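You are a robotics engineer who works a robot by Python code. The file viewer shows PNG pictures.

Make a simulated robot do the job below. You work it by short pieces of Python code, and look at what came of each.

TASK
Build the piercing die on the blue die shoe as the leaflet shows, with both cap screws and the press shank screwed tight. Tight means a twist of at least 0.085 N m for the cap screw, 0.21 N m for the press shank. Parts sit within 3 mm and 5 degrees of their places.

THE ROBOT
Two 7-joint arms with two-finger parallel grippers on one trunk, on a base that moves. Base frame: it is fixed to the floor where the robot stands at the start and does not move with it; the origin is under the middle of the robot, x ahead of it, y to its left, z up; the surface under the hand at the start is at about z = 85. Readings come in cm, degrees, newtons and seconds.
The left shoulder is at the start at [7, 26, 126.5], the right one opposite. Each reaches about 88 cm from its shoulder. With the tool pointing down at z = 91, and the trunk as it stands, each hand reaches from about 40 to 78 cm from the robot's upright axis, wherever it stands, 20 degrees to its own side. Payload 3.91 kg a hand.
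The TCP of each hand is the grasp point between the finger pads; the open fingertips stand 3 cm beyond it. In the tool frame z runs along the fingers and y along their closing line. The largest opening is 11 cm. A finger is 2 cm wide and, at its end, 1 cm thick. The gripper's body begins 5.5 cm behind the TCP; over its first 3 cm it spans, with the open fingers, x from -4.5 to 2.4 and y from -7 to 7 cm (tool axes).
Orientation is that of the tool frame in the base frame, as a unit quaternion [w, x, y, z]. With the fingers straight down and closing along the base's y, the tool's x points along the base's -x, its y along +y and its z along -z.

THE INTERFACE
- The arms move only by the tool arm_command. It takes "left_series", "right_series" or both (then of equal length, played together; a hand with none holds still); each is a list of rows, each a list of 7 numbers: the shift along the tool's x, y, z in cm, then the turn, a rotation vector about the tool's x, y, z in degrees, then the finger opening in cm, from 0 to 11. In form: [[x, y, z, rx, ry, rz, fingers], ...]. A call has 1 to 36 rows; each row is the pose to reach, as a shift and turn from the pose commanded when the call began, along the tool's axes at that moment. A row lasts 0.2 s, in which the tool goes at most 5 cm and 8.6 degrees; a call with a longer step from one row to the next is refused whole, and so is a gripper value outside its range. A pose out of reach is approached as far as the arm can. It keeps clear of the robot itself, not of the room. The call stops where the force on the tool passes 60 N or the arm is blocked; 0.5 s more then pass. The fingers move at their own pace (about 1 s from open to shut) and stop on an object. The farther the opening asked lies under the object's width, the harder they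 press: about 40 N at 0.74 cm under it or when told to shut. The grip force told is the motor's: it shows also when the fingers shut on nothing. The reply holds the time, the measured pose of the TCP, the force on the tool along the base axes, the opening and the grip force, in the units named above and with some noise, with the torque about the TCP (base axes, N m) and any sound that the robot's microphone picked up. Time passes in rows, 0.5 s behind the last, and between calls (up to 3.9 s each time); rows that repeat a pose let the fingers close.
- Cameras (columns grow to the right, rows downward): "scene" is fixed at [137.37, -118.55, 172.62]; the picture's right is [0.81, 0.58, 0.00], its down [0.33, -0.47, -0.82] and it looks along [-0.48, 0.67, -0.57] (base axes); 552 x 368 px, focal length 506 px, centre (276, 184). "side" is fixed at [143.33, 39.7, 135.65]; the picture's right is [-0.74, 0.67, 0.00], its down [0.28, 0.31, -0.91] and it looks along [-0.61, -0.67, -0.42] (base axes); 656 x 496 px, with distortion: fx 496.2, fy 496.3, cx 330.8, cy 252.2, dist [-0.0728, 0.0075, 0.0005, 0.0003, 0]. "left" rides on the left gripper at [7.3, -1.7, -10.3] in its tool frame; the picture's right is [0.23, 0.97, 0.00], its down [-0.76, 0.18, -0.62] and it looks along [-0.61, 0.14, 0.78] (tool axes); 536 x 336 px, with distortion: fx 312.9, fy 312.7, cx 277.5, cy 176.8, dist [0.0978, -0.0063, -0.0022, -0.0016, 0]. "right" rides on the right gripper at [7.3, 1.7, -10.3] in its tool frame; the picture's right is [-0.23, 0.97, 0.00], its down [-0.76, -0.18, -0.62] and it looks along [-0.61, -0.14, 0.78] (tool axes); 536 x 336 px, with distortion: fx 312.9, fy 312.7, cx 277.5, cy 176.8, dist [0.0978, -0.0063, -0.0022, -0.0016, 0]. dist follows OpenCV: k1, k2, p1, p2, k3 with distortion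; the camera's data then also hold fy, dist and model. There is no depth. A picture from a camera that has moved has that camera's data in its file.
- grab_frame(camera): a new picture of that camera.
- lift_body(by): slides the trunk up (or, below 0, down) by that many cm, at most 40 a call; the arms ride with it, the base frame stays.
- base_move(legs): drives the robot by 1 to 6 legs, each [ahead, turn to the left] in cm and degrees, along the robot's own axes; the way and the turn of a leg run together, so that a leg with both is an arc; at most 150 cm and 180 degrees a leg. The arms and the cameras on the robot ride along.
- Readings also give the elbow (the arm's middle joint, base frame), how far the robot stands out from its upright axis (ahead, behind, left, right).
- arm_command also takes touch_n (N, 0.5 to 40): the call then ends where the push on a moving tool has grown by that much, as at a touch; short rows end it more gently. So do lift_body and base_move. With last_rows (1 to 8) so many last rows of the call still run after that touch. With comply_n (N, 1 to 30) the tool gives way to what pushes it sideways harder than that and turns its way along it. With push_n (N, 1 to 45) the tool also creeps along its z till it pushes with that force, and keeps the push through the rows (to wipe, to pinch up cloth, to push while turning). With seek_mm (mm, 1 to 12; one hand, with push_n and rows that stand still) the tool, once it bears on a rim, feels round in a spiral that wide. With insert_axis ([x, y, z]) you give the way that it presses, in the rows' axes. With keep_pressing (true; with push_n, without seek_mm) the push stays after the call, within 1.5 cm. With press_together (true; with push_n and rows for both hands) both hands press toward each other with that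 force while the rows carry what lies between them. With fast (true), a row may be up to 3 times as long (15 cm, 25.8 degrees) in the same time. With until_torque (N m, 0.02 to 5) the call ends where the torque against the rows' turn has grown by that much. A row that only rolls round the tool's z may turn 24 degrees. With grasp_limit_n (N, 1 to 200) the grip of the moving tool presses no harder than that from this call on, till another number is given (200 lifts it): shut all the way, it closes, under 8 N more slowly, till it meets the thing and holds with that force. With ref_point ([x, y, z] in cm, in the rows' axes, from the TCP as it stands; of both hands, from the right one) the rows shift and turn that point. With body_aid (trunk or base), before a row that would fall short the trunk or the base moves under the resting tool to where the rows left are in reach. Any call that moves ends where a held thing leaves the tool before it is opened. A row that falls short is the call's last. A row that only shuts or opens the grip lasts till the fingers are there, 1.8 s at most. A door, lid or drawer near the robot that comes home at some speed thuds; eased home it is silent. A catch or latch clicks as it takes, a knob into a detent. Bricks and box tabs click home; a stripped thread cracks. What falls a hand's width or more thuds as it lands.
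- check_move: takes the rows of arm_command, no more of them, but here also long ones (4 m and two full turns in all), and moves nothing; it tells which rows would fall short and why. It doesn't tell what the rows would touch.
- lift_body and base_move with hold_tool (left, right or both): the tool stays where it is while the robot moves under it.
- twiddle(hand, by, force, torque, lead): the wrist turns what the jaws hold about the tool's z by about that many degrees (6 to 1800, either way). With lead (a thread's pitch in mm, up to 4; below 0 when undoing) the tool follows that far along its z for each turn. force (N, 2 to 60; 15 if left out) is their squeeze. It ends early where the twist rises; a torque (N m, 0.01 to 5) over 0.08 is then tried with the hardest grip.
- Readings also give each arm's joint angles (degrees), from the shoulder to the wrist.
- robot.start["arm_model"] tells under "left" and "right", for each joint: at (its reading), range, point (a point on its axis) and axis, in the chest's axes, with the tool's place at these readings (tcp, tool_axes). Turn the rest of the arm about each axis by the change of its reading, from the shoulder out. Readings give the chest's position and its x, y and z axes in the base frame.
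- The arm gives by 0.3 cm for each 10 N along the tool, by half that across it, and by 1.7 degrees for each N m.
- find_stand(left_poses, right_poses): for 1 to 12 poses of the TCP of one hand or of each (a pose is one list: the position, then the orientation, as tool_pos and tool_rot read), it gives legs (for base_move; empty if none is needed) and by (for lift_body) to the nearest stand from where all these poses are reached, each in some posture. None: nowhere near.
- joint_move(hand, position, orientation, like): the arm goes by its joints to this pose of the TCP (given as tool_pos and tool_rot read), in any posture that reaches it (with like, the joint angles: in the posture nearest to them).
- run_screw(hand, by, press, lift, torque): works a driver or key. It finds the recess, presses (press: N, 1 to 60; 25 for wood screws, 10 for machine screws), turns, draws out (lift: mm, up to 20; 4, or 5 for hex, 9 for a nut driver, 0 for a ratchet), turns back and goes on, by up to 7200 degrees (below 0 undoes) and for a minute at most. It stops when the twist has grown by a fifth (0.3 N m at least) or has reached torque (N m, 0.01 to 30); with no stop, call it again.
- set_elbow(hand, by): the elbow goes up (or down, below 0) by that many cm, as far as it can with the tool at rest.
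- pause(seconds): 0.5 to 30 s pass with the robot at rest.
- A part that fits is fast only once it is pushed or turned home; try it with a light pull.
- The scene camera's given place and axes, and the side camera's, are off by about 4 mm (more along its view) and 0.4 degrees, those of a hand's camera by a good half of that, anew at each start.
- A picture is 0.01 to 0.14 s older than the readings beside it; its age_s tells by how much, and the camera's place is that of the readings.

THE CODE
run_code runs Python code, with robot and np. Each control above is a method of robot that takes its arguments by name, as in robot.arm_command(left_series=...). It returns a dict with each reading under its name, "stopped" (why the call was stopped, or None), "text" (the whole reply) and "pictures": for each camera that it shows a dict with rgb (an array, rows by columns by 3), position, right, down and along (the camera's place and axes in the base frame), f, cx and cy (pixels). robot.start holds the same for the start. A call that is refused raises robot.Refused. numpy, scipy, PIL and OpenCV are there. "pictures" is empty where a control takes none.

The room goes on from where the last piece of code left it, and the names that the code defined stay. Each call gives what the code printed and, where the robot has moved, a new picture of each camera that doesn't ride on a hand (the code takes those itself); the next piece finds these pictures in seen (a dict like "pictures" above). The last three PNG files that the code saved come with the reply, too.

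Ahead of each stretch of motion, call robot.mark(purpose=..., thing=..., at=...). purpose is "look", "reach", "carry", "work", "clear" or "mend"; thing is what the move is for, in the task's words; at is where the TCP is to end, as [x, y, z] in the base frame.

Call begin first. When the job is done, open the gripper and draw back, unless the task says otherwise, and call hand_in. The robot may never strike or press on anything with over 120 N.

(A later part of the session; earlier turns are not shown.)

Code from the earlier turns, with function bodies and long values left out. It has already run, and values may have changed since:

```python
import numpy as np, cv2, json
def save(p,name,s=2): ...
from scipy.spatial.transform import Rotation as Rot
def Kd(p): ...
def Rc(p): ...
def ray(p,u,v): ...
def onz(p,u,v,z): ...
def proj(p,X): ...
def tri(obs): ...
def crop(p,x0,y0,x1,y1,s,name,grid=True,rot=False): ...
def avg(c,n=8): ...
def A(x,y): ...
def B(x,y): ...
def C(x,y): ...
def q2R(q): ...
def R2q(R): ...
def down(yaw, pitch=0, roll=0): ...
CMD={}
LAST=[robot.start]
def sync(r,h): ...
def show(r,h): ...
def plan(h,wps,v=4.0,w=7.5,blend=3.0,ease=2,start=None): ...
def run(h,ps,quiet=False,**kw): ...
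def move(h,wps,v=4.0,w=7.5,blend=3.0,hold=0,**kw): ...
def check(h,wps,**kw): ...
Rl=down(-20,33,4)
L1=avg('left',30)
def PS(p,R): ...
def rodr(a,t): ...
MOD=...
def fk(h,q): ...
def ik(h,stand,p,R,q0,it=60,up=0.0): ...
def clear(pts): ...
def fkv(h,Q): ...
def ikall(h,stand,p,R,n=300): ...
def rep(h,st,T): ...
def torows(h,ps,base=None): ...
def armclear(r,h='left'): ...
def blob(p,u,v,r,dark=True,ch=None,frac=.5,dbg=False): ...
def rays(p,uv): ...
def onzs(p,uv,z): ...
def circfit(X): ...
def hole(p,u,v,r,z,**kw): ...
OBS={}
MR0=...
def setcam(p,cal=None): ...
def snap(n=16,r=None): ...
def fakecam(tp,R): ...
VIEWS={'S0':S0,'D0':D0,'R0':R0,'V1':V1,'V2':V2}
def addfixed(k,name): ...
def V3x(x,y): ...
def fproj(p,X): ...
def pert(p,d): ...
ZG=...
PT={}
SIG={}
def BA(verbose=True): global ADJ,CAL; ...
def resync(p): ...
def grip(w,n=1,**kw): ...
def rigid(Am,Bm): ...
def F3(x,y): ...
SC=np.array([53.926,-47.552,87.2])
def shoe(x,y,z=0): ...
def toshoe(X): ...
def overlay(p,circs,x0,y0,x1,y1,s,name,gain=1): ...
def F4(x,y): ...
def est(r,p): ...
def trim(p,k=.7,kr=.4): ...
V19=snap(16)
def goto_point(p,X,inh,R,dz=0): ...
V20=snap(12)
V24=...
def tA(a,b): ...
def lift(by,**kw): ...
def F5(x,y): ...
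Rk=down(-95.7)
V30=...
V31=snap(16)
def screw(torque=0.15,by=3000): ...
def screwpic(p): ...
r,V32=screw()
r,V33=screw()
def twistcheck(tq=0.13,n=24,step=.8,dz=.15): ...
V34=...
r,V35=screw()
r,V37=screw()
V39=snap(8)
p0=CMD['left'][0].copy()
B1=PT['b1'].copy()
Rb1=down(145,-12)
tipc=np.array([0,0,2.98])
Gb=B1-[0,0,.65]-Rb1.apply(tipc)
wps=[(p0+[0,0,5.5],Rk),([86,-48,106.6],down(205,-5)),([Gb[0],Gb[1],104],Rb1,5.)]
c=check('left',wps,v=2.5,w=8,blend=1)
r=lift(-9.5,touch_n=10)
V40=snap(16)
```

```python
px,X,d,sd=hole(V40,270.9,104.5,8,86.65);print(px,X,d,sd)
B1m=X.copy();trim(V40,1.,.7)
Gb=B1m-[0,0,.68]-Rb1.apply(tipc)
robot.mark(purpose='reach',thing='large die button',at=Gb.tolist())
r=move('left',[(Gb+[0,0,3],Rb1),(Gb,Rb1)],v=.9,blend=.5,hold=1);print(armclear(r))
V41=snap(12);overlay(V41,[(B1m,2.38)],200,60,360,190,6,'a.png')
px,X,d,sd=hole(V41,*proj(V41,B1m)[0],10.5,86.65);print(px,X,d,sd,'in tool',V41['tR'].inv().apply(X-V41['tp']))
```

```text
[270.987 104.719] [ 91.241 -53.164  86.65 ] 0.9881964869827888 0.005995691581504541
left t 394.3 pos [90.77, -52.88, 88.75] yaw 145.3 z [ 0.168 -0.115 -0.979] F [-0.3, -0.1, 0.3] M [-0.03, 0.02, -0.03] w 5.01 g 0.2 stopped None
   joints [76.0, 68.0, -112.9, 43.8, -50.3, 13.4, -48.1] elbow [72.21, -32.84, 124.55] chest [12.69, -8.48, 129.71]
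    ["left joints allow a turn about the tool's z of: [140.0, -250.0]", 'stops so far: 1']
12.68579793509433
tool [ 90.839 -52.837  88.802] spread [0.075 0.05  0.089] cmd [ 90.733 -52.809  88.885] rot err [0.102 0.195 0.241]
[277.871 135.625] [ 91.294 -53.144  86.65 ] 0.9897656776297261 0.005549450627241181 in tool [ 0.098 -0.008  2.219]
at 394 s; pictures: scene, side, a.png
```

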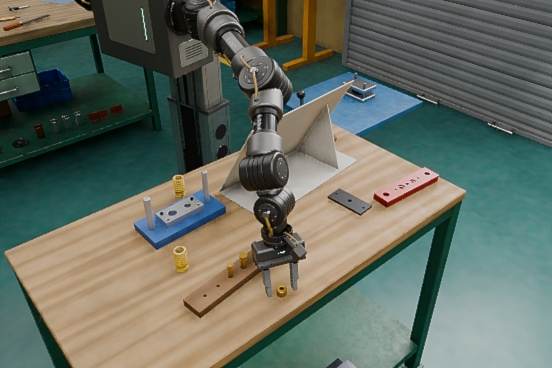

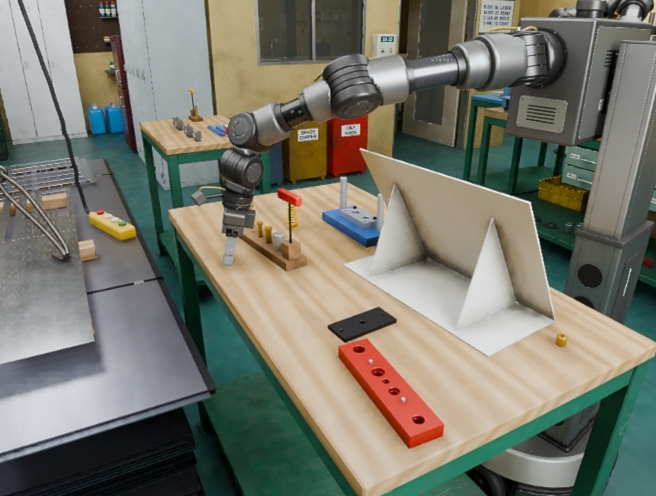

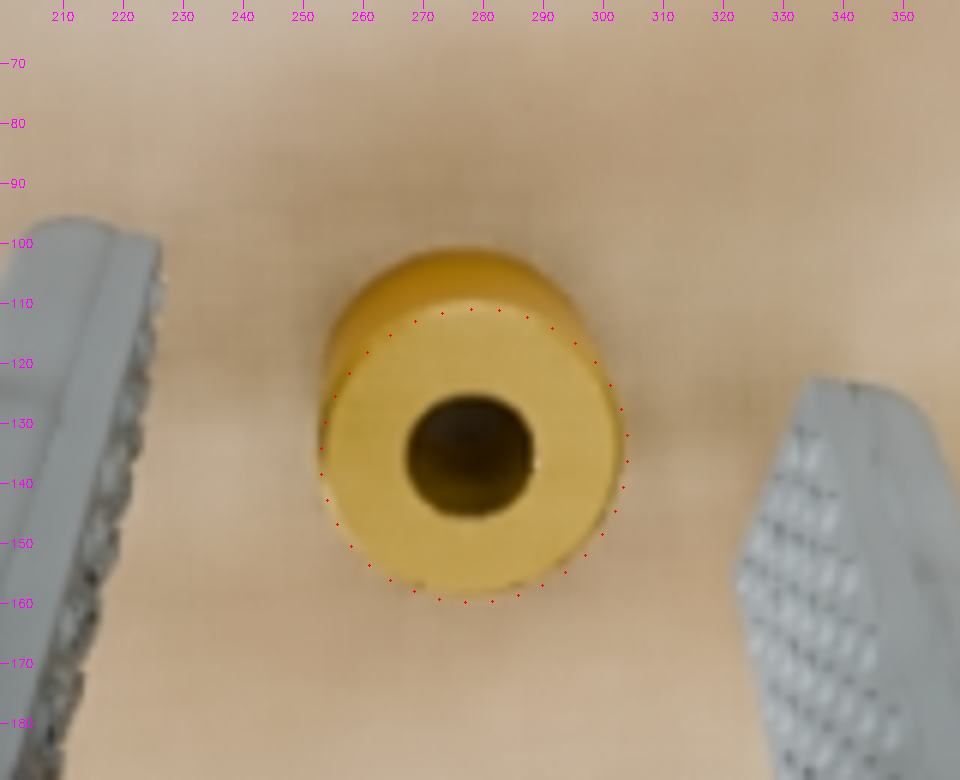

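```python
trim(V41,.6,.6)
CMD['left'][0]=CMD['left'][0]
r=grip(0.)
V42=snap(12)
px,X,d,sd=hole(V42,277.9,135.6,10.5,86.65);inB=V42['tR'].inv().apply(X-V42['tp']);axB=V42['tR'].inv().apply([0,0,-1]);print(px,inB,axB)
Rpb=down(78,-12)
BIG=shoe(0,-2.42,1.68)
T=BIG+[0,0,1.65+2.2]-Rpb.apply(inB)
p0=CMD['left'][0].copy()
wps=[(p0+[0,0,6.5],Rb1),([85,-61.5,97.5],down(140,-12)),([72,-61,98],down(120,-12)),([58,-51,97],Rpb),(T,Rpb)]
c=check('left',wps,v=2.8,blend=3)
if 'every row' in c['text']:
    robot.mark(purpose='carry',thing='large die button',at=T.tolist())
    r=move('left',wps,v=2.8,blend=3,hold=2);print(armclear(r))
    V43=snap(16);overlay(V43,[(BIG,2.45),(shoe(0,2.36,1.68),1.87)],200,40,360,200,6,'a.png')
```

```text
left t 395.6 pos [90.92, -52.87, 88.75] yaw 144.8 z [ 0.173 -0.126 -0.977] F [0.5, 0.4, -0.4] M [0.02, 0.0, 0.0] w 2.27 g 40.1 stopped None
   joints [76.1, 68.7, -112.7, 45.1, -49.9, 12.5, -48.1] elbow [72.75, -32.41, 124.28] chest [12.69, -8.47, 129.71]
    ["left joints allow a turn about the tool's z of: [140.0, -250.0]", 'stops so far: 1']
tool [ 90.857 -52.769  88.814] spread [0.045 0.093 0.106] cmd [ 90.797 -52.826  88.835] rot err [-0.357 -0.254 -0.324]
[277.835 135.491] [ 0.095 -0.009  2.235] [-0.213 -0.003  0.977]
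every row is in reach
left t 400.3 pos [53.66, -49.09, 94.75] yaw 77.8 z [-0.038 -0.207 -0.978] F [-0.6, -0.3, -0.5] M [-0.02, -0.02, -0.02] w 2.27 g 40.3 stopped None
   joints [90.1, 71.5, -111.5, 126.4, -63.2, -20.7, -50.7] elbow [73.38, -31.55, 128.43] chest [12.68, -8.57, 129.29]
    ["left joints allow a turn about the tool's z of: [120.0, -220.0]", 'stops so far: 1']
14.261442365153682
tool [ 53.552 -49.079  94.688] spread [0.077 0.008 0.048] cmd [ 53.537 -49.373  94.896] rot err [-0.166 -0.383 -0.196]
at 400 s; pictures: scene, side, a.png
```

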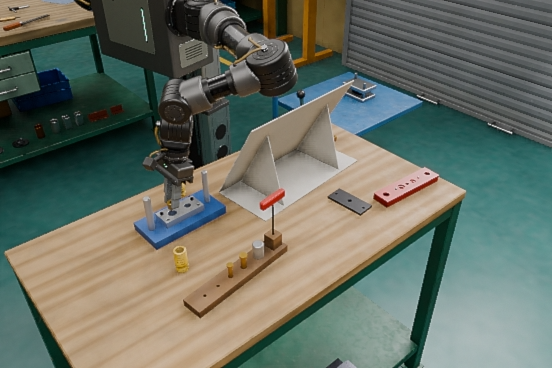

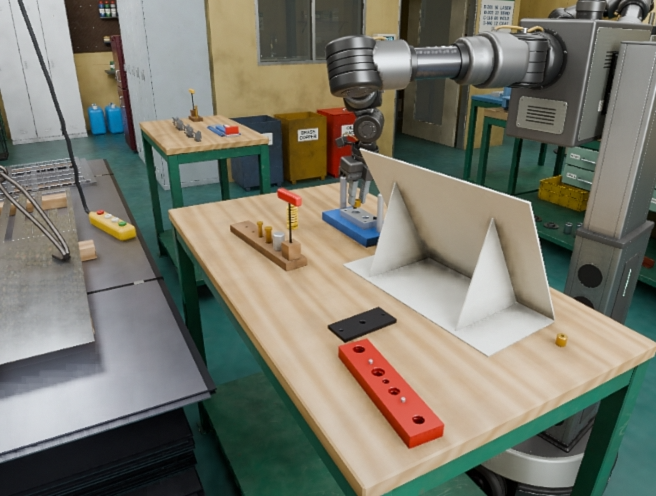

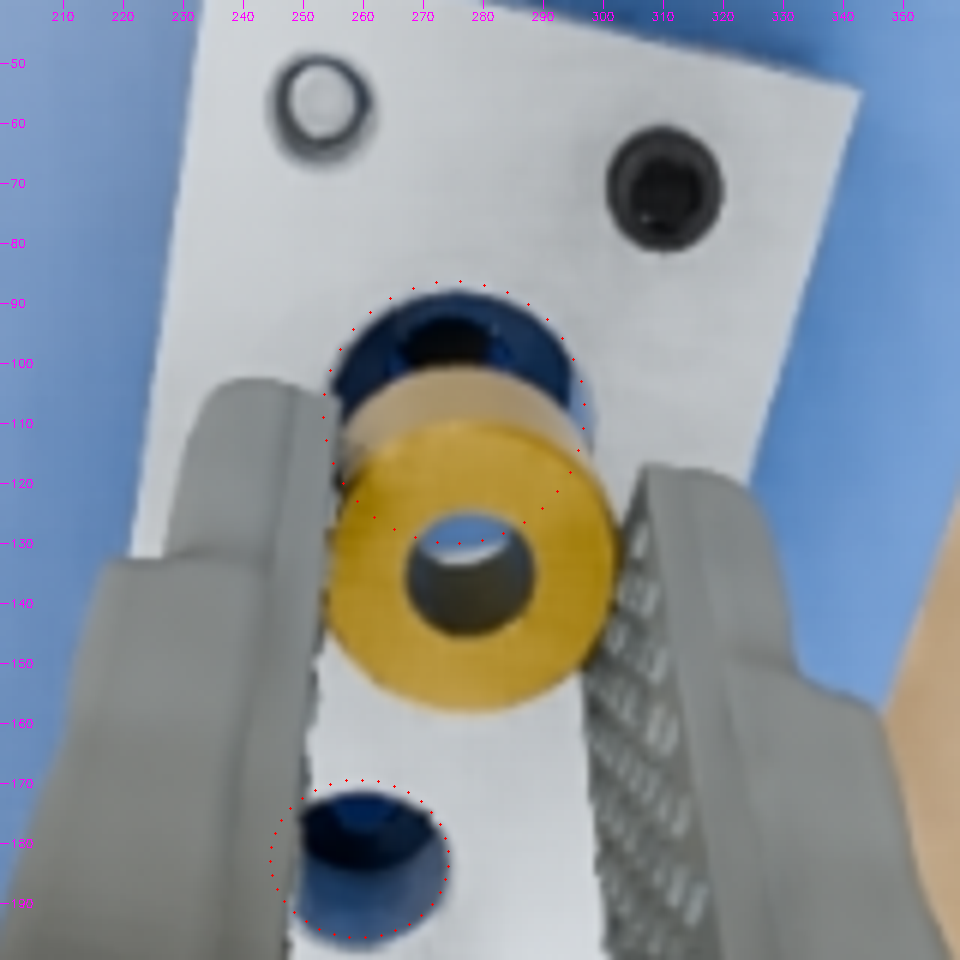

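```python
def blockfit(p,feats):
    # feats: name -> (u,v,r,kw); returns the shift of the block as this picture sees it
    out=[]
    for (loc,z),(u,v,r,kw) in feats:
        px,X,d,sd=hole(p,u,v,r,SC[2]+z,**kw);e=X-shoe(*loc,z);out.append(e);print(loc,px,'d %.2f sd %.3f'%(d,sd),e)
    return np.mean(out,0)
e=blockfit(V43,[(((1.7,-4.79),1.68),(253,57.5,8.7,dict(frac=.5))),(((-1.3,-4.79),2.1),(310,71,9.5,{}))])
c1,r1,s1=circfit(onzs(V43,[(200+x/6-.5,40+y/6-.5) for x,y in [(332,380),(370,322),(410,299),(455,290),(500,298),(550,327),(583,375),(592,420),(470,549),(440,548)]],88.88));print(c1,2*r1,s1,toshoe(np.r_[c1,0]))
BIGm=np.r_[c1,88.88]
trim(V43,.8,.6)
T=BIGm+[0,0,1.62+.35]-Rpb.apply(inB)
r=move('left',[(T,Rpb)],v=.7,hold=2)
V44=snap(16);overlay(V44,[(BIGm,2.45),(shoe(0,2.36,1.68),1.87)],200,40,360,200,6,'a.png')
print('button bottom',toshoe(V44['tp']+V44['tR'].apply(inB+1.62*axB)))
```

```text
(1.7, -4.79) [253.286  58.362] d 1.02 sd 0.008 [-0.034  0.05   0.   ]
(-1.3, -4.79) [310.159  71.258] d 1.00 sd 0.016 [-0.036 -0.001  0.   ]
[ 53.389 -49.854] 2.456525420079452 0.01500691120612461 [[ -0.054  -2.364 -87.2  ]]
left t 401.9 pos [53.41, -49.29, 92.89] yaw 77.9 z [-0.041 -0.199 -0.979] F [-0.2, -0.2, -0.1] M [-0.03, 0.01, -0.01] w 2.27 g 39.7 stopped None
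   joints [87.4, 70.5, -111.9, 124.2, -60.4, -21.6, -52.5] elbow [72.9, -32.21, 127.39] chest [12.71, -8.55, 129.29]
    ["left joints allow a turn about the tool's z of: [120.0, -220.0]", 'stops so far: 1']
tool [ 53.423 -49.291  92.896] spread [0.058 0.015 0.038] cmd [ 53.496 -49.307  93.016] rot err [ 0.184 -0.134 -0.175]
button bottom [[-0.119 -2.341  1.908]]
at 402 s; pictures: scene, side, a.png
```

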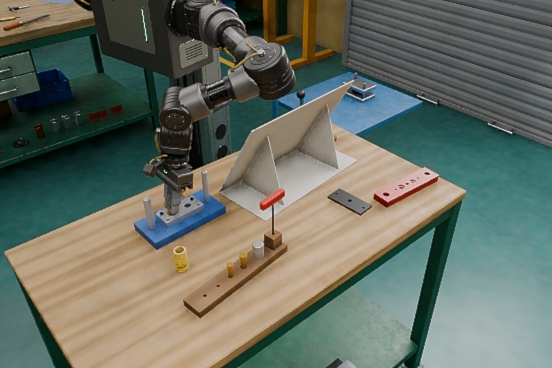

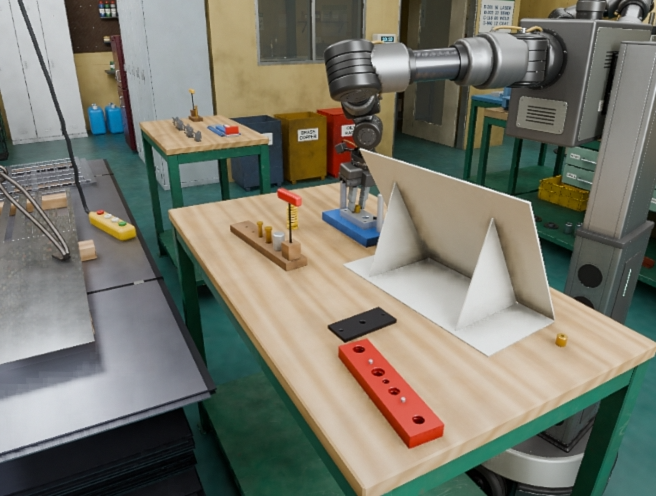

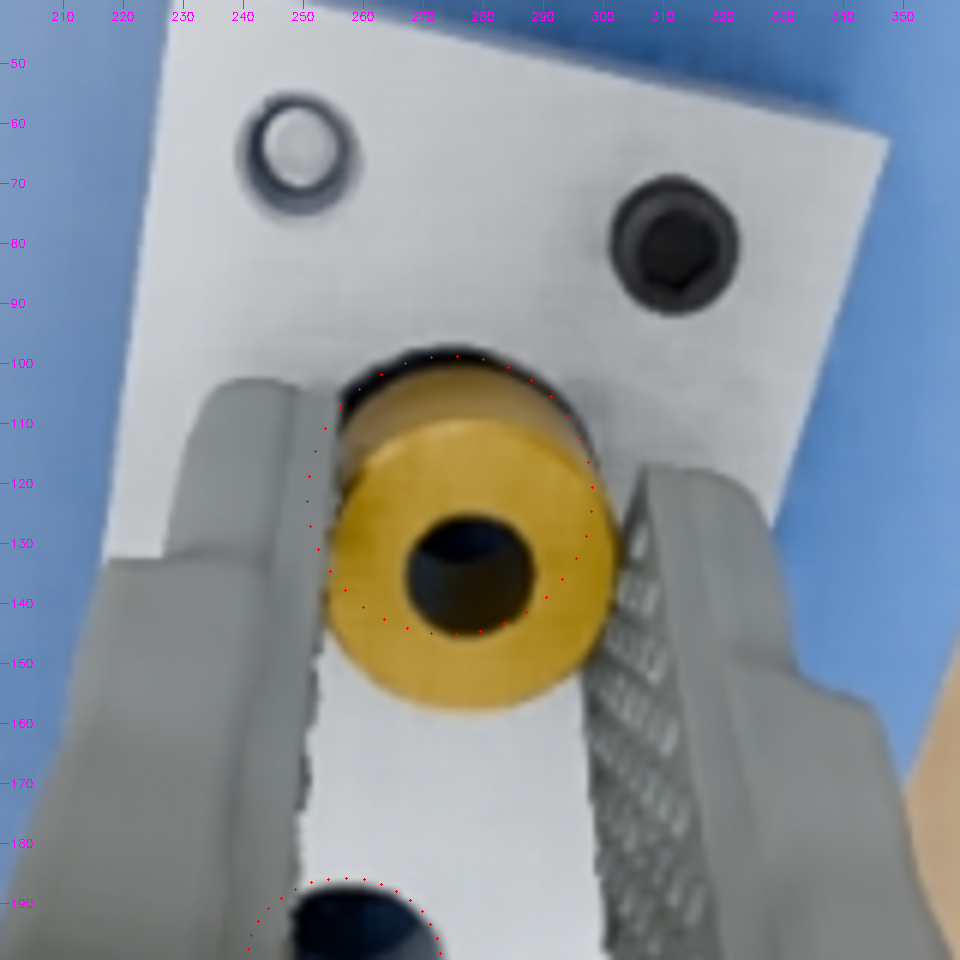

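```python
e2=blockfit(V44,[(((1.7,-4.79),1.68),(249.5,65.3,9.7,dict(frac=.5))),(((-1.3,-4.79),2.1),(312,80.5,10.5,{}))])
Bt=BIGm+(e2-e)*[1,1,0];bot=V44['tp']+V44['tR'].apply(inB+1.62*axB);d=Bt-bot;print(d)
p0=CMD['left'][0].copy();p1=p0+d*[.9,.9,0]
robot.mark(purpose='carry',thing='large die button',at=(p1+[0,0,d[2]-.55]).tolist())
ps=[(p1,Rpb,0.)]*2+[(p1+[0,0,z],Rpb,0.) for z in np.linspace(0,d[2]-.55,7)[1:]]
r=run('left',ps,touch_n=6)
V45=snap(12);overlay(V45,[(BIGm,2.45)],200,40,360,200,6,'a.png')
print('button bottom',toshoe(V45['tp']+V45['tR'].apply(inB+1.62*axB)))
```

```text
(1.7, -4.79) [249.453  66.425] d 1.03 sd 0.006 [-0.032  0.013  0.   ]
(-1.3, -4.79) [311.794  80.733] d 1.02 sd 0.020 [-0.017 -0.033  0.   ]
[ 0.07  -0.069 -0.228]
left t 403.8 pos [53.55, -49.32, 92.37] yaw 77.7 z [-0.044 -0.199 -0.979] F [0.5, -0.1, -0.2] M [-0.01, 0.02, 0.04] w 2.27 g 40.3 stopped None
   joints [86.3, 70.3, -111.9, 123.2, -59.2, -21.9, -53.7] elbow [72.91, -32.39, 127.1] chest [12.69, -8.55, 129.29]
    ["left joints allow a turn about the tool's z of: [120.0, -220.0]", 'stops so far: 1']
tool [ 53.526 -49.377  92.294] spread [0.084 0.044 0.076] cmd [ 53.559 -49.369  92.238] rot err [ 0.238 -0.043 -0.233]
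button bottom [[-0.007 -2.403  1.305]]
at 404 s; pictures: scene, side, a.png
```

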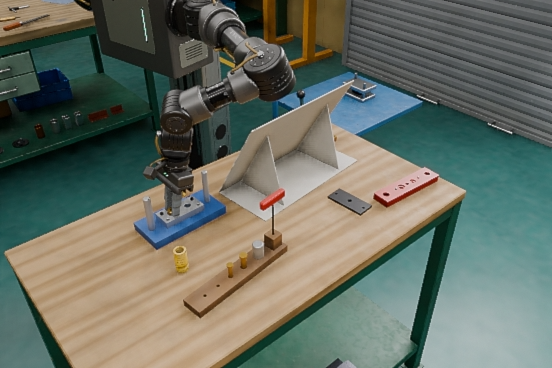

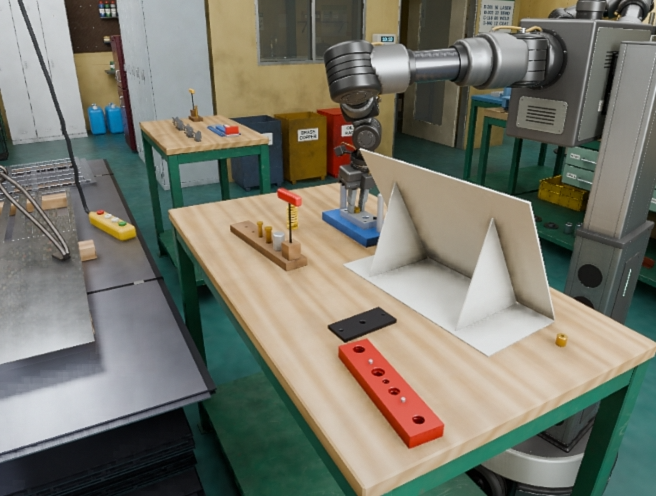

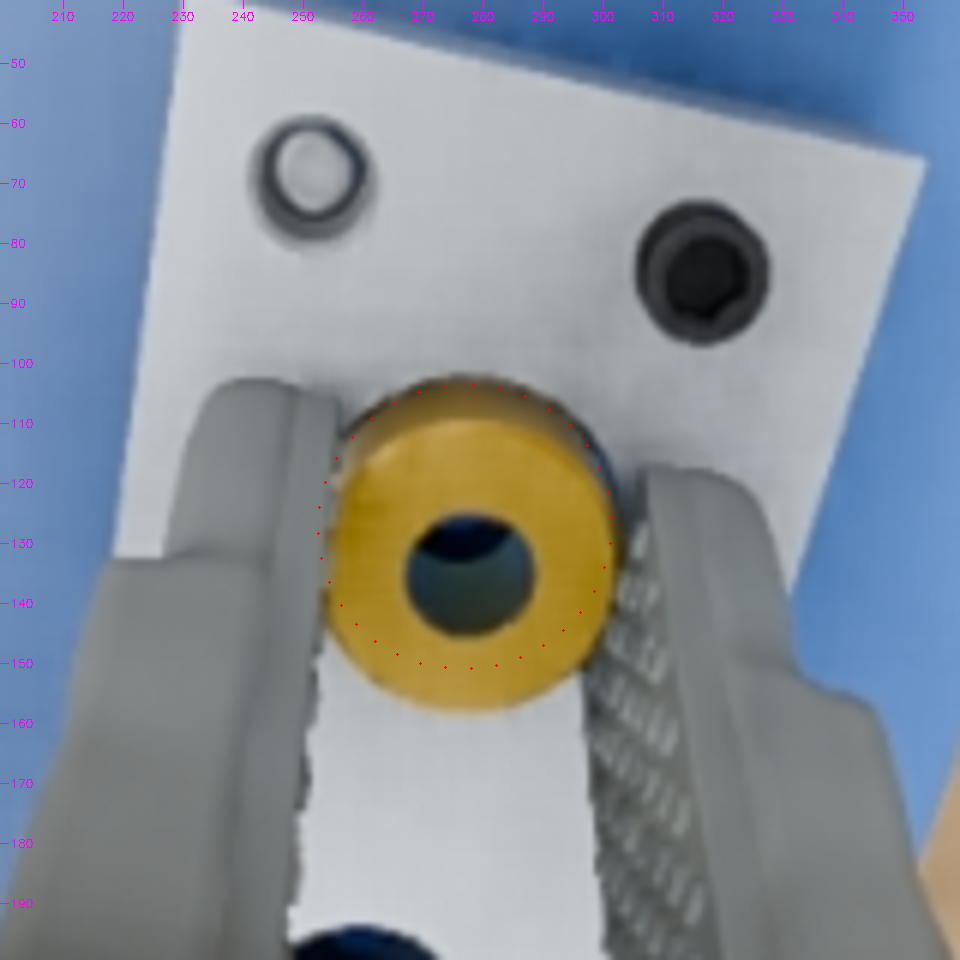

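```python
p0=CMD['left'][0].copy()
r=run('left',[(p0+[0,0,-.1],Rpb,0.),(p0+[0,0,-.2],Rpb,0.),(p0+[0,0,-.2],Rpb,3.4)])
V46=snap(12);overlay(V46,[(BIGm,2.45),(BIGm,1.0)],200,40,360,200,6,'a.png')
D=avg('side',20);crop(D,335,190,385,235,18,'b.png')
```

```text
left t 405.0 pos [53.65, -49.42, 92.4] yaw 77.8 z [-0.042 -0.198 -0.979] F [2.9, 0.3, 9.6] M [0.08, 0.02, -0.06] w 3.33 g 0.1 stopped None
   joints [86.2, 70.4, -111.9, 123.1, -59.1, -21.9, -53.9] elbow [72.89, -32.11, 127.06] chest [12.77, -8.58, 129.34]
    ["left joints allow a turn about the tool's z of: [120.0, -220.0]", 'stops so far: 1']
tool [ 53.65  -49.433  92.308] spread [0.058 0.017 0.092] cmd [ 53.559 -49.369  92.038] rot err [ 0.23  -0.079 -0.175]
at 405 s; pictures: scene, side, a.png, b.png
```

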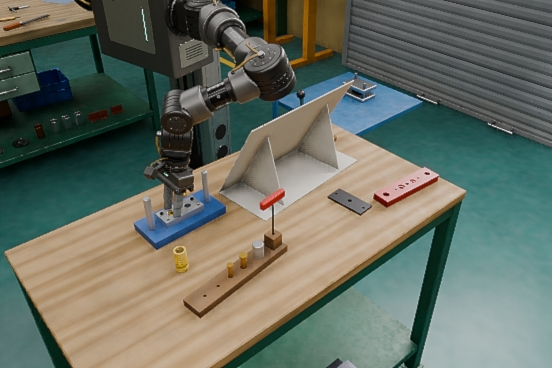

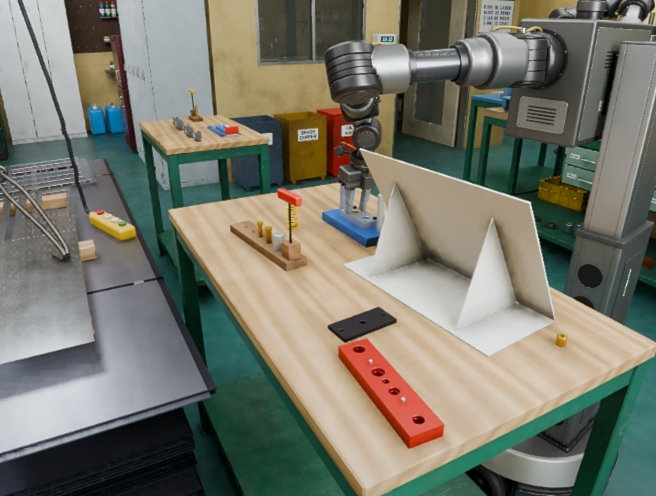

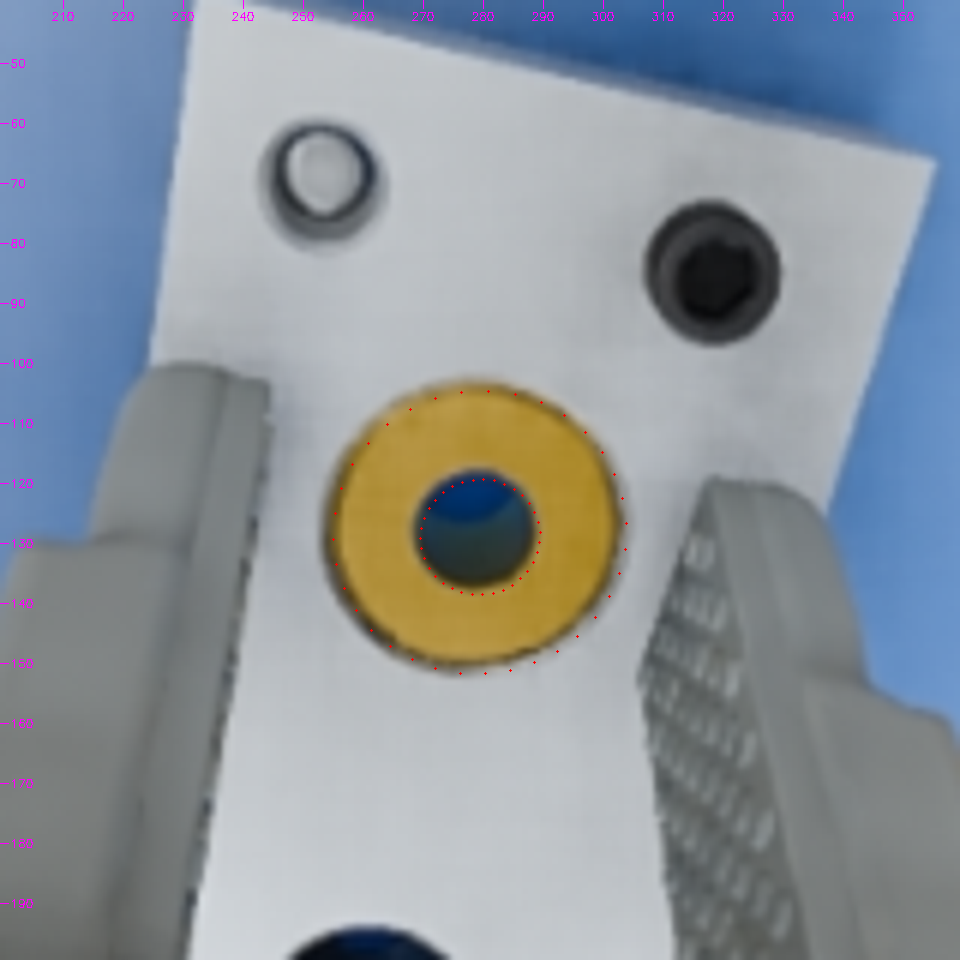

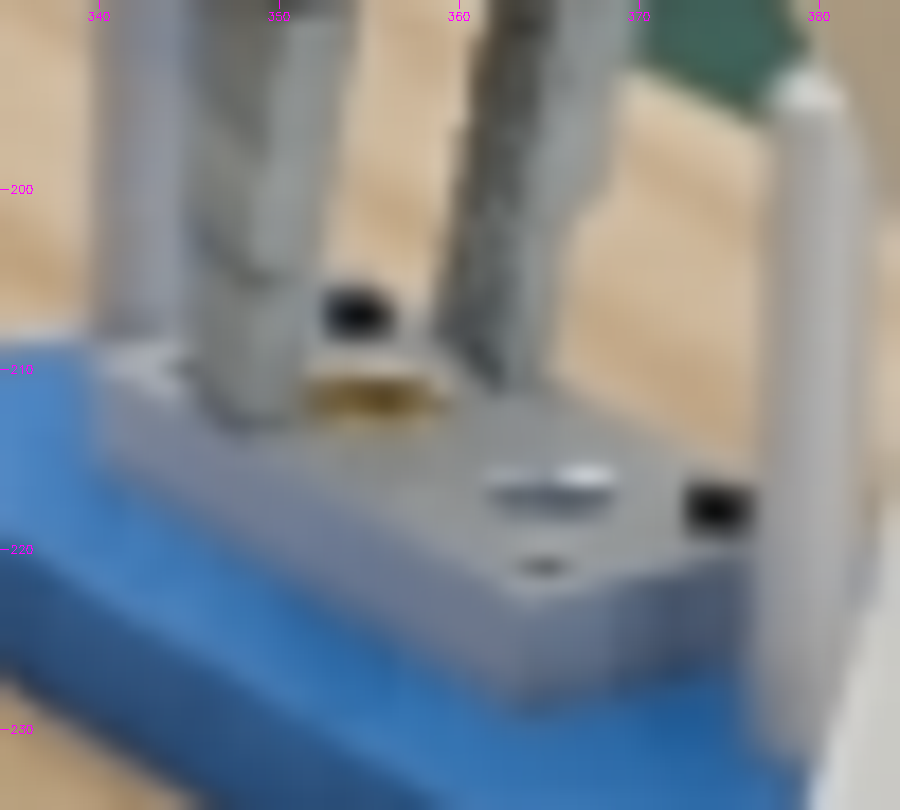

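```python
p0=CMD['left'][0].copy()
robot.mark(purpose='clear',thing='large die button',at=(p0+[0,0,5]).tolist())
r=move('left',[(p0+[0,0,5],Rpb)],v=2)
def PX(x0,y0,s,x,y): return np.array([x0+x/s-.5,y0+y/s-.5])
for nm,p in dict(V19=V19,V20=V20,V24=V24,V30=V30,V31=V31,V32=V32,V33=V33,V34=V34,V35=V35,V37=V37,V43=V43,V44=V44,V45=V45).items(): VIEWS[nm]=p
new={('V12','kBR'):F4(671,592),('V19','kBR'):PX(230,20,8,880,857),('V20','kBR'):PX(230,40,8,955,935),('V30','kBR'):PX(240,0,10,800,642),('V31','kBR'):PX(200,0,6,341,559),
('V12','kFR'):F4(411,542),('V30','kFR'):PX(240,0,10,170,497),('V31','kFR'):PX(200,0,6,395,133),('V43','kFR'):PX(200,40,6,862,92),('V44','kFR'):PX(200,40,6,890,140),('V45','kFR'):PX(200,40,6,927,157),('V32','kFR'):PX(250,20,14,297,27),('V33','kFR'):PX(250,20,14,555,123),
('V24','kFL'):PX(230,50,8,190,175),('V34','kFL'):PX(240,0,10,517,598),('V35','kFL'):PX(250,20,14,625,145),('V37','kFL'):PX(250,20,14,712,527)}
for k,v in new.items(): OBS[k]=v;SIG[k]=.5
ZG.append(['kBR','kFR','kFL'])
BA()
for k in ['kBR','kFR','kFL','scrR','scrL','bigR','smL','postR','postL','dbig','s1','pS','pL','shank','redc','blc']: print(k,PT[k],toshoe(PT[k]))
b2=onz(ADJ['D0'],562,335.6,86.7);print('b2',b2,tri([(ADJ['D0'],562,335.6),(setcam(dict(L1,tp=est({'left_tool_pos':[37.31,-8.72,115.49],'left_tool_rot':R2q(Rl),'chest axes':np.eye(3),'chest position':[-.11,-.03,126.34],'left_joint angles':[131.8,-17.3,-95.0,121.6,-74.3,-1.7,-147.8]},L1)[0],tR=Rot.from_matrix(Rc(L1)@MR0.T))),535.5-186/3,335.5-868/3)]))
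LFn=[tri([(ADJ['D0'],360,149),(ADJ['S0'],251,131)])[0],tri([(ADJ['D0'],533,204),(ADJ['S0'],353.5,80)])[0],onz(ADJ['S0'],*B(697,292)[1:],85.1),onz(ADJ['D0'],554,321,85.1)];print(LFn)
print('springs',onz(ADJ['S0'],*B(408,193)[1:],90.3),onz(ADJ['S0'],*B(419,698)[1:],90.3))
```

```text
left t 406.5 pos [53.55, -49.53, 97.09] yaw 77.8 z [-0.044 -0.199 -0.979] F [0.7, 0.3, 0.5] M [0.03, 0.03, 0.0] w 3.35 g 0.1 stopped None
   joints [92.5, 72.0, -108.4, 127.6, -67.8, -17.1, -48.6] elbow [73.45, -31.29, 128.72] chest [12.89, -8.46, 129.26]
    ["left joints allow a turn about the tool's z of: [120.0, -220.0]", 'stops so far: 1']
cal [ 0.172 -0.099 -0.057 -0.028  0.154  0.335] sd [0.044 0.034 0.073 0.109 0.092 0.074] tip [0.971 2.994 0.006 0.047] cost 38.47537332109502 178
S0 [ 0.356 -0.756  0.152 -0.214 -0.233  0.084] {}
D0 [ 0.082  0.155 -0.429  0.131 -0.185 -0.3  ] {}
R0 [-0.035 -0.165 -0.279 -0.152  0.377  0.035] {}
V1 [ 0.002 -0.001 -0.008 -0.009  0.011  0.007] {}
V2 [ 0.002 -0.024  0.028 -0.003  0.005  0.001] {}
V4 [ 0.01   0.007  0.011  0.001 -0.001 -0.005] {}
V5 [-0.01  -0.007 -0.014 -0.001  0.     0.005] {}
V8 [ 0.062 -0.032  0.022 -0.01  -0.035 -0.017] {'pS': np.float64(0.8)}
V12 [-0.042 -0.064  0.051 -0.015  0.011 -0.002] {}
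V13 [ 0.002  0.036 -0.011  0.006  0.002  0.002] {}
V14 [-0.035  0.035 -0.03   0.006  0.008  0.004] {}
V15 [-0.013  0.009 -0.002  0.001  0.001 -0.003] {}
V26 [ 0.004  0.004 -0.003  0.002 -0.001  0.001] {}
V29 [-0.01  -0.02   0.004 -0.006  0.002 -0.   ] {}
V28 [ 0.02   0.025 -0.008  0.004 -0.003 -0.   ] {}
V19 [ 0.007 -0.028  0.017 -0.003 -0.002 -0.001] {}
V20 [-0.016  0.017 -0.016  0.001  0.002  0.   ] {}
V24 [-0.007  0.048 -0.015  0.004  0.    -0.001] {}
V30 [-0.021  0.031 -0.01   0.007  0.005 -0.001] {}
V31 [-0.006  0.001  0.001  0.     0.001  0.002] {}
V32 [ 0.01   0.01   0.003  0.002 -0.002 -0.   ] {}
V33 [ 0.042  0.021  0.009  0.004 -0.007 -0.   ] {}
V34 [ 0.019 -0.012 -0.005 -0.003 -0.005 -0.   ] {}
V35 [-0.014 -0.03  -0.005 -0.006  0.003  0.001] {}
V37 [ 0.002 -0.001 -0.    -0.    -0.    -0.   ] {}
V43 [ 0.004 -0.03  -0.004 -0.002 -0.     0.002] {}
V44 [-0.02  -0.01   0.004 -0.001  0.001 -0.   ] {}
V45 [ 0.013  0.02  -0.001  0.001 -0.001 -0.   ] {}
kBR [ 55.47  -53.907  89.098] [[ 2.814 -5.903  1.898]]
kFR [ 49.963 -52.769  89.098] [[-2.81  -5.919  1.898]]
kFL [ 52.396 -41.232  89.1  ] [[-2.793  5.872  1.9  ]]
scrR [ 51.7 -52.   87.3] [[-1.267 -4.81   0.1  ]]
scrL [ 53.681 -42.627  87.298] [[-1.25   4.77   0.098]]
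bigR [ 53.466 -49.935  87.3  ] [[ 0.038 -2.427  0.1  ]]
smL [ 54.451 -45.241  87.298] [[0.04  2.37  0.098]]
postR [ 52.161 -56.244  97.146] [[ 0.054 -8.869  9.946]]
postL [ 55.858 -39.01   97.145] [[0.14  8.757 9.945]]
dbig [ 90.025 -26.216  86.655] [[30.958 28.283 -0.545]]
s1 [ 78.72  -65.177  88.259] [[ 27.88  -12.168   1.059]]
pS [ 79.622 -57.198  90.666] [[27.128 -4.174  3.466]]
pL [ 80.044 -52.906  90.716] [[26.661  0.114  3.516]]
shank [ 80.671 -47.89   90.792] [[26.246  5.152  3.592]]
redc [97.825  1.639 87.127] [[32.882 57.146 -0.073]]
blc [ 87.263 -13.682  85.718] [[25.686 39.985 -1.482]]
b2 [65.714 14.064 86.7  ] (array([65.673, 13.911, 86.627]), [0.134, 0.134])
[array([ 68.511, -33.847, 111.298]), array([ 74.196,   8.377, 111.227]), array([ 53.541, -31.341,  85.1  ]), array([59.519,  9.942, 85.1  ])]
springs [ 44.24 -38.2   90.3 ] [ 66.307 -59.978  90.3  ]
at 407 s; pictures: scene, side
```

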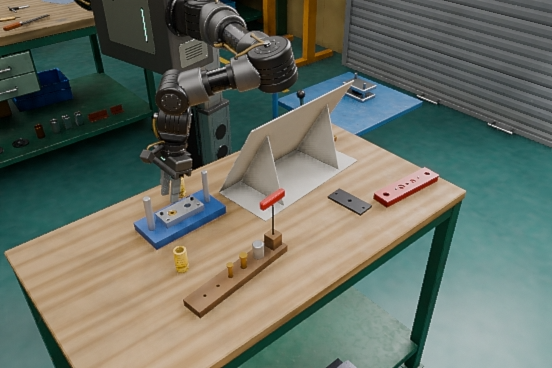

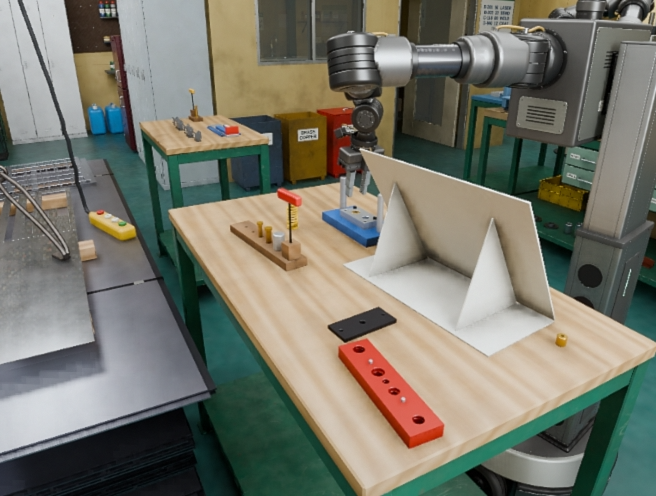

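```python
SC=np.array([53.925,-47.57,87.44]);ZB=1.61
LF=np.array([LFn[2],LFn[3],LFn[0],LFn[1]])
LFP=np.array([LF[0]+a*(LF[1]-LF[0])+b*(LF[2]-LF[0]) for a in np.linspace(0,1,30) for b in np.linspace(0,1,20)])
def fam(st,p,R,n=400):
    Q,pts=ikall('left',st,p,R,n);m=(Q[:,2]<-60)&(Q[:,0]>20)
    if not m.sum(): return 'none'
    Q=Q[m];pts=pts[m];o=np.argsort(Q[:,2]);rg=MOD['left']['rg']
    return [(Q[i].round().astype(int).tolist(),int(clear(pts[i])),pts[i][3].round().astype(int).tolist()) for i in o[[0,-1]]]
Rb2=down(-97,16);B2=np.array([65.7,13.95,86.7]);G2=B2-[0,0,.65]-Rb2.apply(tipc)
for hd in [-62,-52]:
    st=(12.85,-8.5,hd,142);print(hd)
    for nm,p,R in [('over',[71,-12,116],down(170,0)),('over2',[70,6,116],down(230,10)),('hi',[67,16,115],Rb2),('b2',G2,Rb2),('bore',shoe(0,2.4,5.3),down(98,16))]:
        print('  ',nm,fam(st,p,R))
for hd in [-75,-68,-60,-52]:
  for cz in [127,132]:
    st=(12.85,-8.5,hd,cz);print(hd,cz)
    for nm,p,R in [('red',[97.8,1.6,88.6],down(-108)),('sp2',[66.3,-60,92],down(-102)),('sp1',[44.2,-38.2,92],down(-102))]:
        print('  ',nm,fam(st,p,R))
```

```text
-62
   over none
   over2 [([85, 123, -88, 129, -82, 10, 28], 23, [60, 29, 144]), ([22, 129, -78, 129, -26, 12, 30], 23, [63, 19, 162])]
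   hi [([22, 133, -111, 124, 4, 17, 42], 26, [61, 20, 164]), ([92, 145, -92, 123, -82, 12, 34], 26, [47, 35, 141])]
   b2 [([31, 84, -145, 98, 37, -2, 53], 12, [73, 15, 136]), ([23, 85, -135, 98, 35, -2, 52], 12, [72, 15, 136])]
   bore [([85, 3, -145, 67, -46, 26, -40], 20, [57, -35, 136]), ([69, 11, -99, 52, -82, -3, -67], 17, [59, -31, 128])]
-52
   over [([130, 62, -145, 126, -65, 4, 8], 23, [73, 9, 152]), ([108, 69, -112, 126, -82, 2, 7], 23, [74, 11, 146])]
   over2 [([83, 106, -84, 128, -82, 9, 35], 23, [63, 31, 143]), ([44, 110, -61, 128, -64, 10, 35], 23, [63, 29, 150])]
   hi [([95, 129, -93, 126, -82, 10, 43], 26, [49, 38, 140]), ([23, 129, -87, 127, -14, 13, 48], 26, [57, 28, 162])]
   b2 [([132, 138, -145, 97, -66, -16, 11], 12, [47, 33, 122]), ([23, 88, -110, 102, 8, -2, 45], 12, [68, 25, 138])]
   bore [([79, -12, -145, 45, -55, 35, -54], 20, [52, -32, 132]), ([70, -14, -123, 20, -77, 21, -80], 20, [49, -31, 128])]
-75 127
   red [([134, 103, -144, 39, -76, 3, -2], 9, [75, 4, 121]), ([22, 98, -87, 60, -31, 34, 39], 15, [76, 2, 129])]
   sp2 [([100, 25, -145, 64, -45, 28, 109], 19, [63, -39, 131]), ([82, 30, -90, 48, -82, -3, 80], 11, [64, -37, 122])]
   sp1 [([109, 20, -145, 132, -41, -15, 160], 21, [60, -39, 136]), ([83, 35, -102, 132, -82, -15, 160], 11, [67, -35, 122])]
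-75 132
   red [([78, 91, -145, 53, -28, 34, 39], 15, [77, 1, 129]), ([21, 91, -92, 54, -24, 35, 43], 15, [77, 1, 130])]
   sp2 [([94, 24, -145, 59, -42, 28, 109], 20, [62, -39, 132]), ([73, 27, -73, 36, -82, -16, 69], 13, [63, -37, 122])]
   sp1 [([100, 20, -145, 127, -41, -19, 156], 21, [60, -40, 136]), ([74, 36, -100, 126, -82, -22, 153], 11, [67, -33, 122])]
-68 127
   red [([105, 88, -145, 53, -56, 23, 22], 13, [76, 6, 125]), ([29, 88, -62, 50, -62, 19, 17], 12, [76, 6, 124])]
   sp2 [([96, 13, -145, 51, -47, 36, 106], 18, [60, -37, 128]), ([83, 9, -96, 14, -81, 5, 62], 17, [56, -39, 122])]
   sp1 [([110, 11, -145, 126, -37, -9, 157], 21, [58, -37, 137]), ([83, 27, -101, 125, -82, -13, 153], 11, [66, -32, 122])]
-68 132
   red [([84, 83, -145, 52, -35, 31, 37], 15, [77, 3, 129]), ([26, 81, -61, 41, -60, 19, 13], 13, [76, 4, 125])]
   sp2 [([89, 11, -145, 43, -45, 36, 104], 19, [59, -38, 129]), ([80, 7, -121, 19, -69, 26, 75], 18, [55, -39, 124])]
   sp1 [([102, 11, -145, 121, -38, -13, 154], 21, [59, -38, 137]), ([75, 28, -100, 119, -82, -20, 147], 11, [66, -31, 122])]
-60 127
   red [([98, 75, -145, 54, -50, 27, 30], 13, [76, 6, 126]), ([53, 74, -62, 37, -78, 1, 2], 9, [75, 6, 120])]
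   sp2 none
   sp1 [([111, 1, -145, 119, -33, -3, 154], 21, [56, -33, 138]), ([84, 19, -100, 117, -82, -11, 146], 11, [65, -29, 122])]
-60 132
   red [([85, 71, -145, 50, -37, 32, 39], 14, [76, 4, 128]), ([51, 66, -60, 20, -74, 1, -8], 10, [75, 2, 122])]
   sp2 none
   sp1 [([103, 1, -145, 114, -35, -7, 151], 21, [57, -34, 138]), ([76, 19, -99, 111, -82, -18, 140], 12, [65, -28, 122])]
-52 127
   red [([94, 61, -145, 50, -47, 32, 35], 13, [75, 6, 126]), ([69, 55, -62, 11, -80, -12, -15], 8, [75, 2, 120])]
   sp2 none
   sp1 [([112, -9, -145, 112, -29, 3, 151], 21, [53, -30, 139]), ([84, 10, -99, 108, -82, -9, 138], 12, [63, -26, 122])]
-52 132
   red [([84, 58, -145, 44, -37, 36, 40], 13, [75, 4, 127]), ([68, 52, -106, 17, -66, 26, 6], 10, [74, 1, 122])]
   sp2 none
   sp1 [([104, -8, -145, 107, -32, -1, 147], 21, [55, -31, 138]), ([76, 10, -99, 102, -82, -16, 132], 13, [63, -25, 122])]
at 407 s; pictures: none, as the robot has not moved
```

```python
wps=[([52,-49.5,103.5],down(90,-8),4.),([35.5,-46.5,104],down(150),4.5)]
c=check('left',wps,v=3.5,w=8)
if 'every row' in c['text']:
    robot.mark(purpose='reach',thing='small die button',at=[35.5,-46.5,104])
    r=move('left',wps,v=3.5,w=8,blend=4)
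    robot.mark(purpose='reach',thing='small die button',at=[55,4,104])
    r=robot.base_move(legs=[[0,76]]);LAST[0]=r;show(r,'left');print(r['robot x, y, heading'],armclear(r));sync(r,'left')
    V47=snap(8);resync(V47);overlay(V47,[(B2,1.8)],0,0,536,260,2,'a.png')
```

```text
every row is in reach
left t 409.4 pos [35.45, -46.6, 103.87] yaw 149.7 z [ 0. -0. -1.] F [-0.1, -0.9, 0.4] M [0.04, -0.02, 0.0] w 4.4 g 0.2 stopped None
   joints [109.6, 34.6, -116.0, 138.6, -68.6, 0.0, 71.3] elbow [57.3, -47.96, 139.01] chest [12.87, -8.45, 129.3]
    ["left joints allow a turn about the tool's z of: [240.0, -100.0]", 'stops so far: 1']
left t 413.1 pos [55.56, 2.57, 103.76] yaw -136.5 z [ 0.001  0.003 -1.   ] F [-0.7, 0.7, -0.5] M [0.02, -0.01, -0.02] w 4.4 g 0.0 stopped None
   joints [109.6, 34.7, -115.9, 138.6, -68.6, 0.1, 71.2] elbow [62.95, 23.18, 139.13] chest [12.86, -8.67, 129.39]
[12.93, -8.71, -17.3] 21.35139314176753
tool [ 55.613   2.545 103.773] spread [0.05  0.018 0.083] cmd [ 55.56   2.57 103.76] rot err [-0.046 -0.013  0.004]
at 413 s; pictures: scene, side, a.png
```

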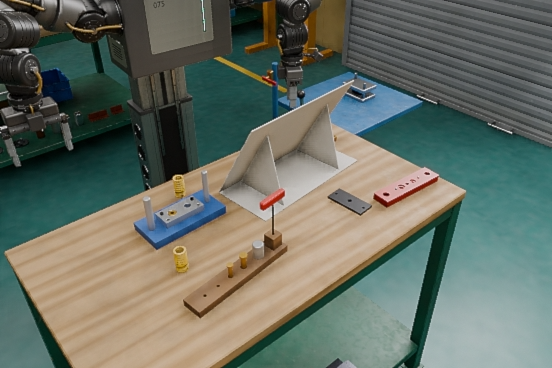

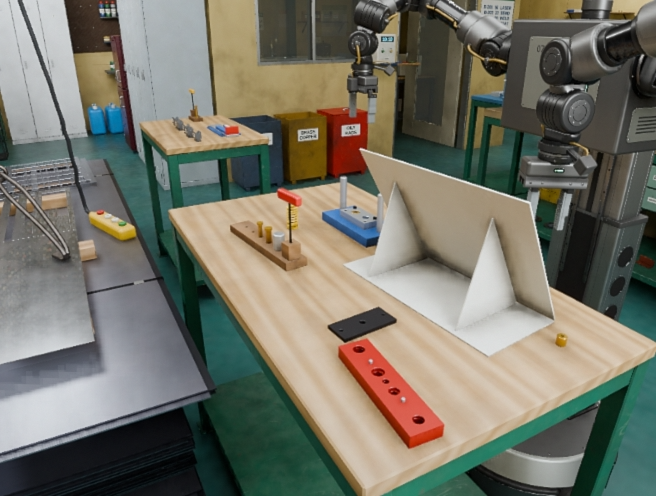

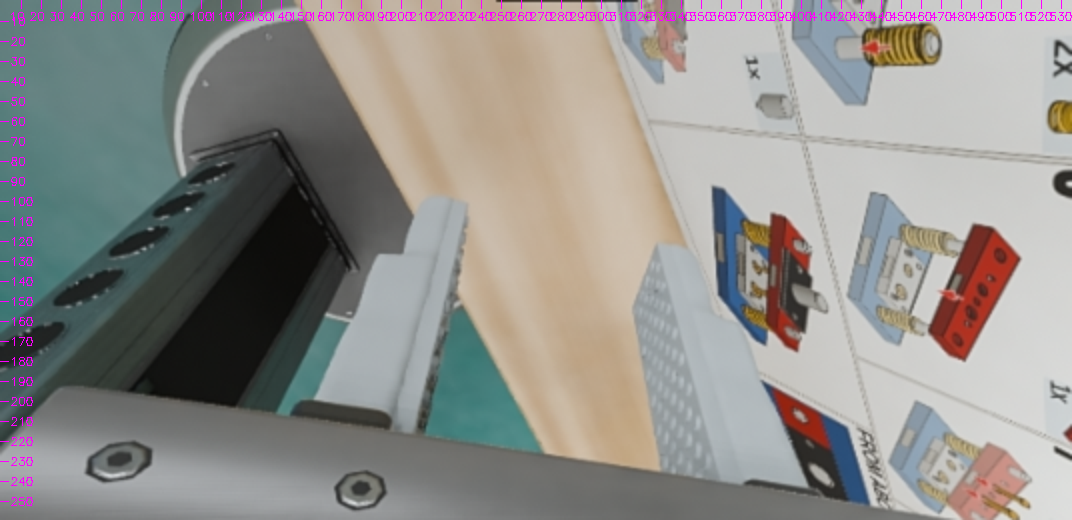

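```python
Rb2=down(-97,16);zt=Rb2.apply([0,0,1]);G2=B2-[0,0,.6]-Rb2.apply(tipc)
wps=[([58,16,102],down(-108,12)),(G2-6*zt+[0,.5,0],Rb2,4.4)]
c=check('left',wps+[(G2,Rb2)],v=3)
if 'every row' in c['text']:
    robot.mark(purpose='reach',thing='small die button',at=wps[-1][0].tolist())
    r=move('left',wps,v=3,blend=4,hold=1);print(armclear(r))
    V48=snap(16);overlay(V48,[(B2,1.8)],120,0,440,240,4,'a.png')
```

```text
every row is in reach
left t 415.9 pos [65.84, 16.99, 94.8] yaw -97.1 z [-0.038 -0.271 -0.962] F [-0.2, -0.7, 0.4] M [0.01, -0.02, 0.01] w 4.4 g 0.0 stopped None
   joints [98.7, 67.0, -122.0, 111.7, -53.9, 4.4, 52.8] elbow [53.89, 41.23, 129.88] chest [12.81, -8.59, 129.09]
    ["left joints allow a turn about the tool's z of: [220.0, -120.0]", 'stops so far: 1']
16.320095213750164
tool [65.904 16.922 94.726] spread [0.06  0.065 0.053] cmd [66.002 16.907 94.732] rot err [ 0.137  0.237 -0.149]
at 416 s; pictures: scene, side, a.png
```

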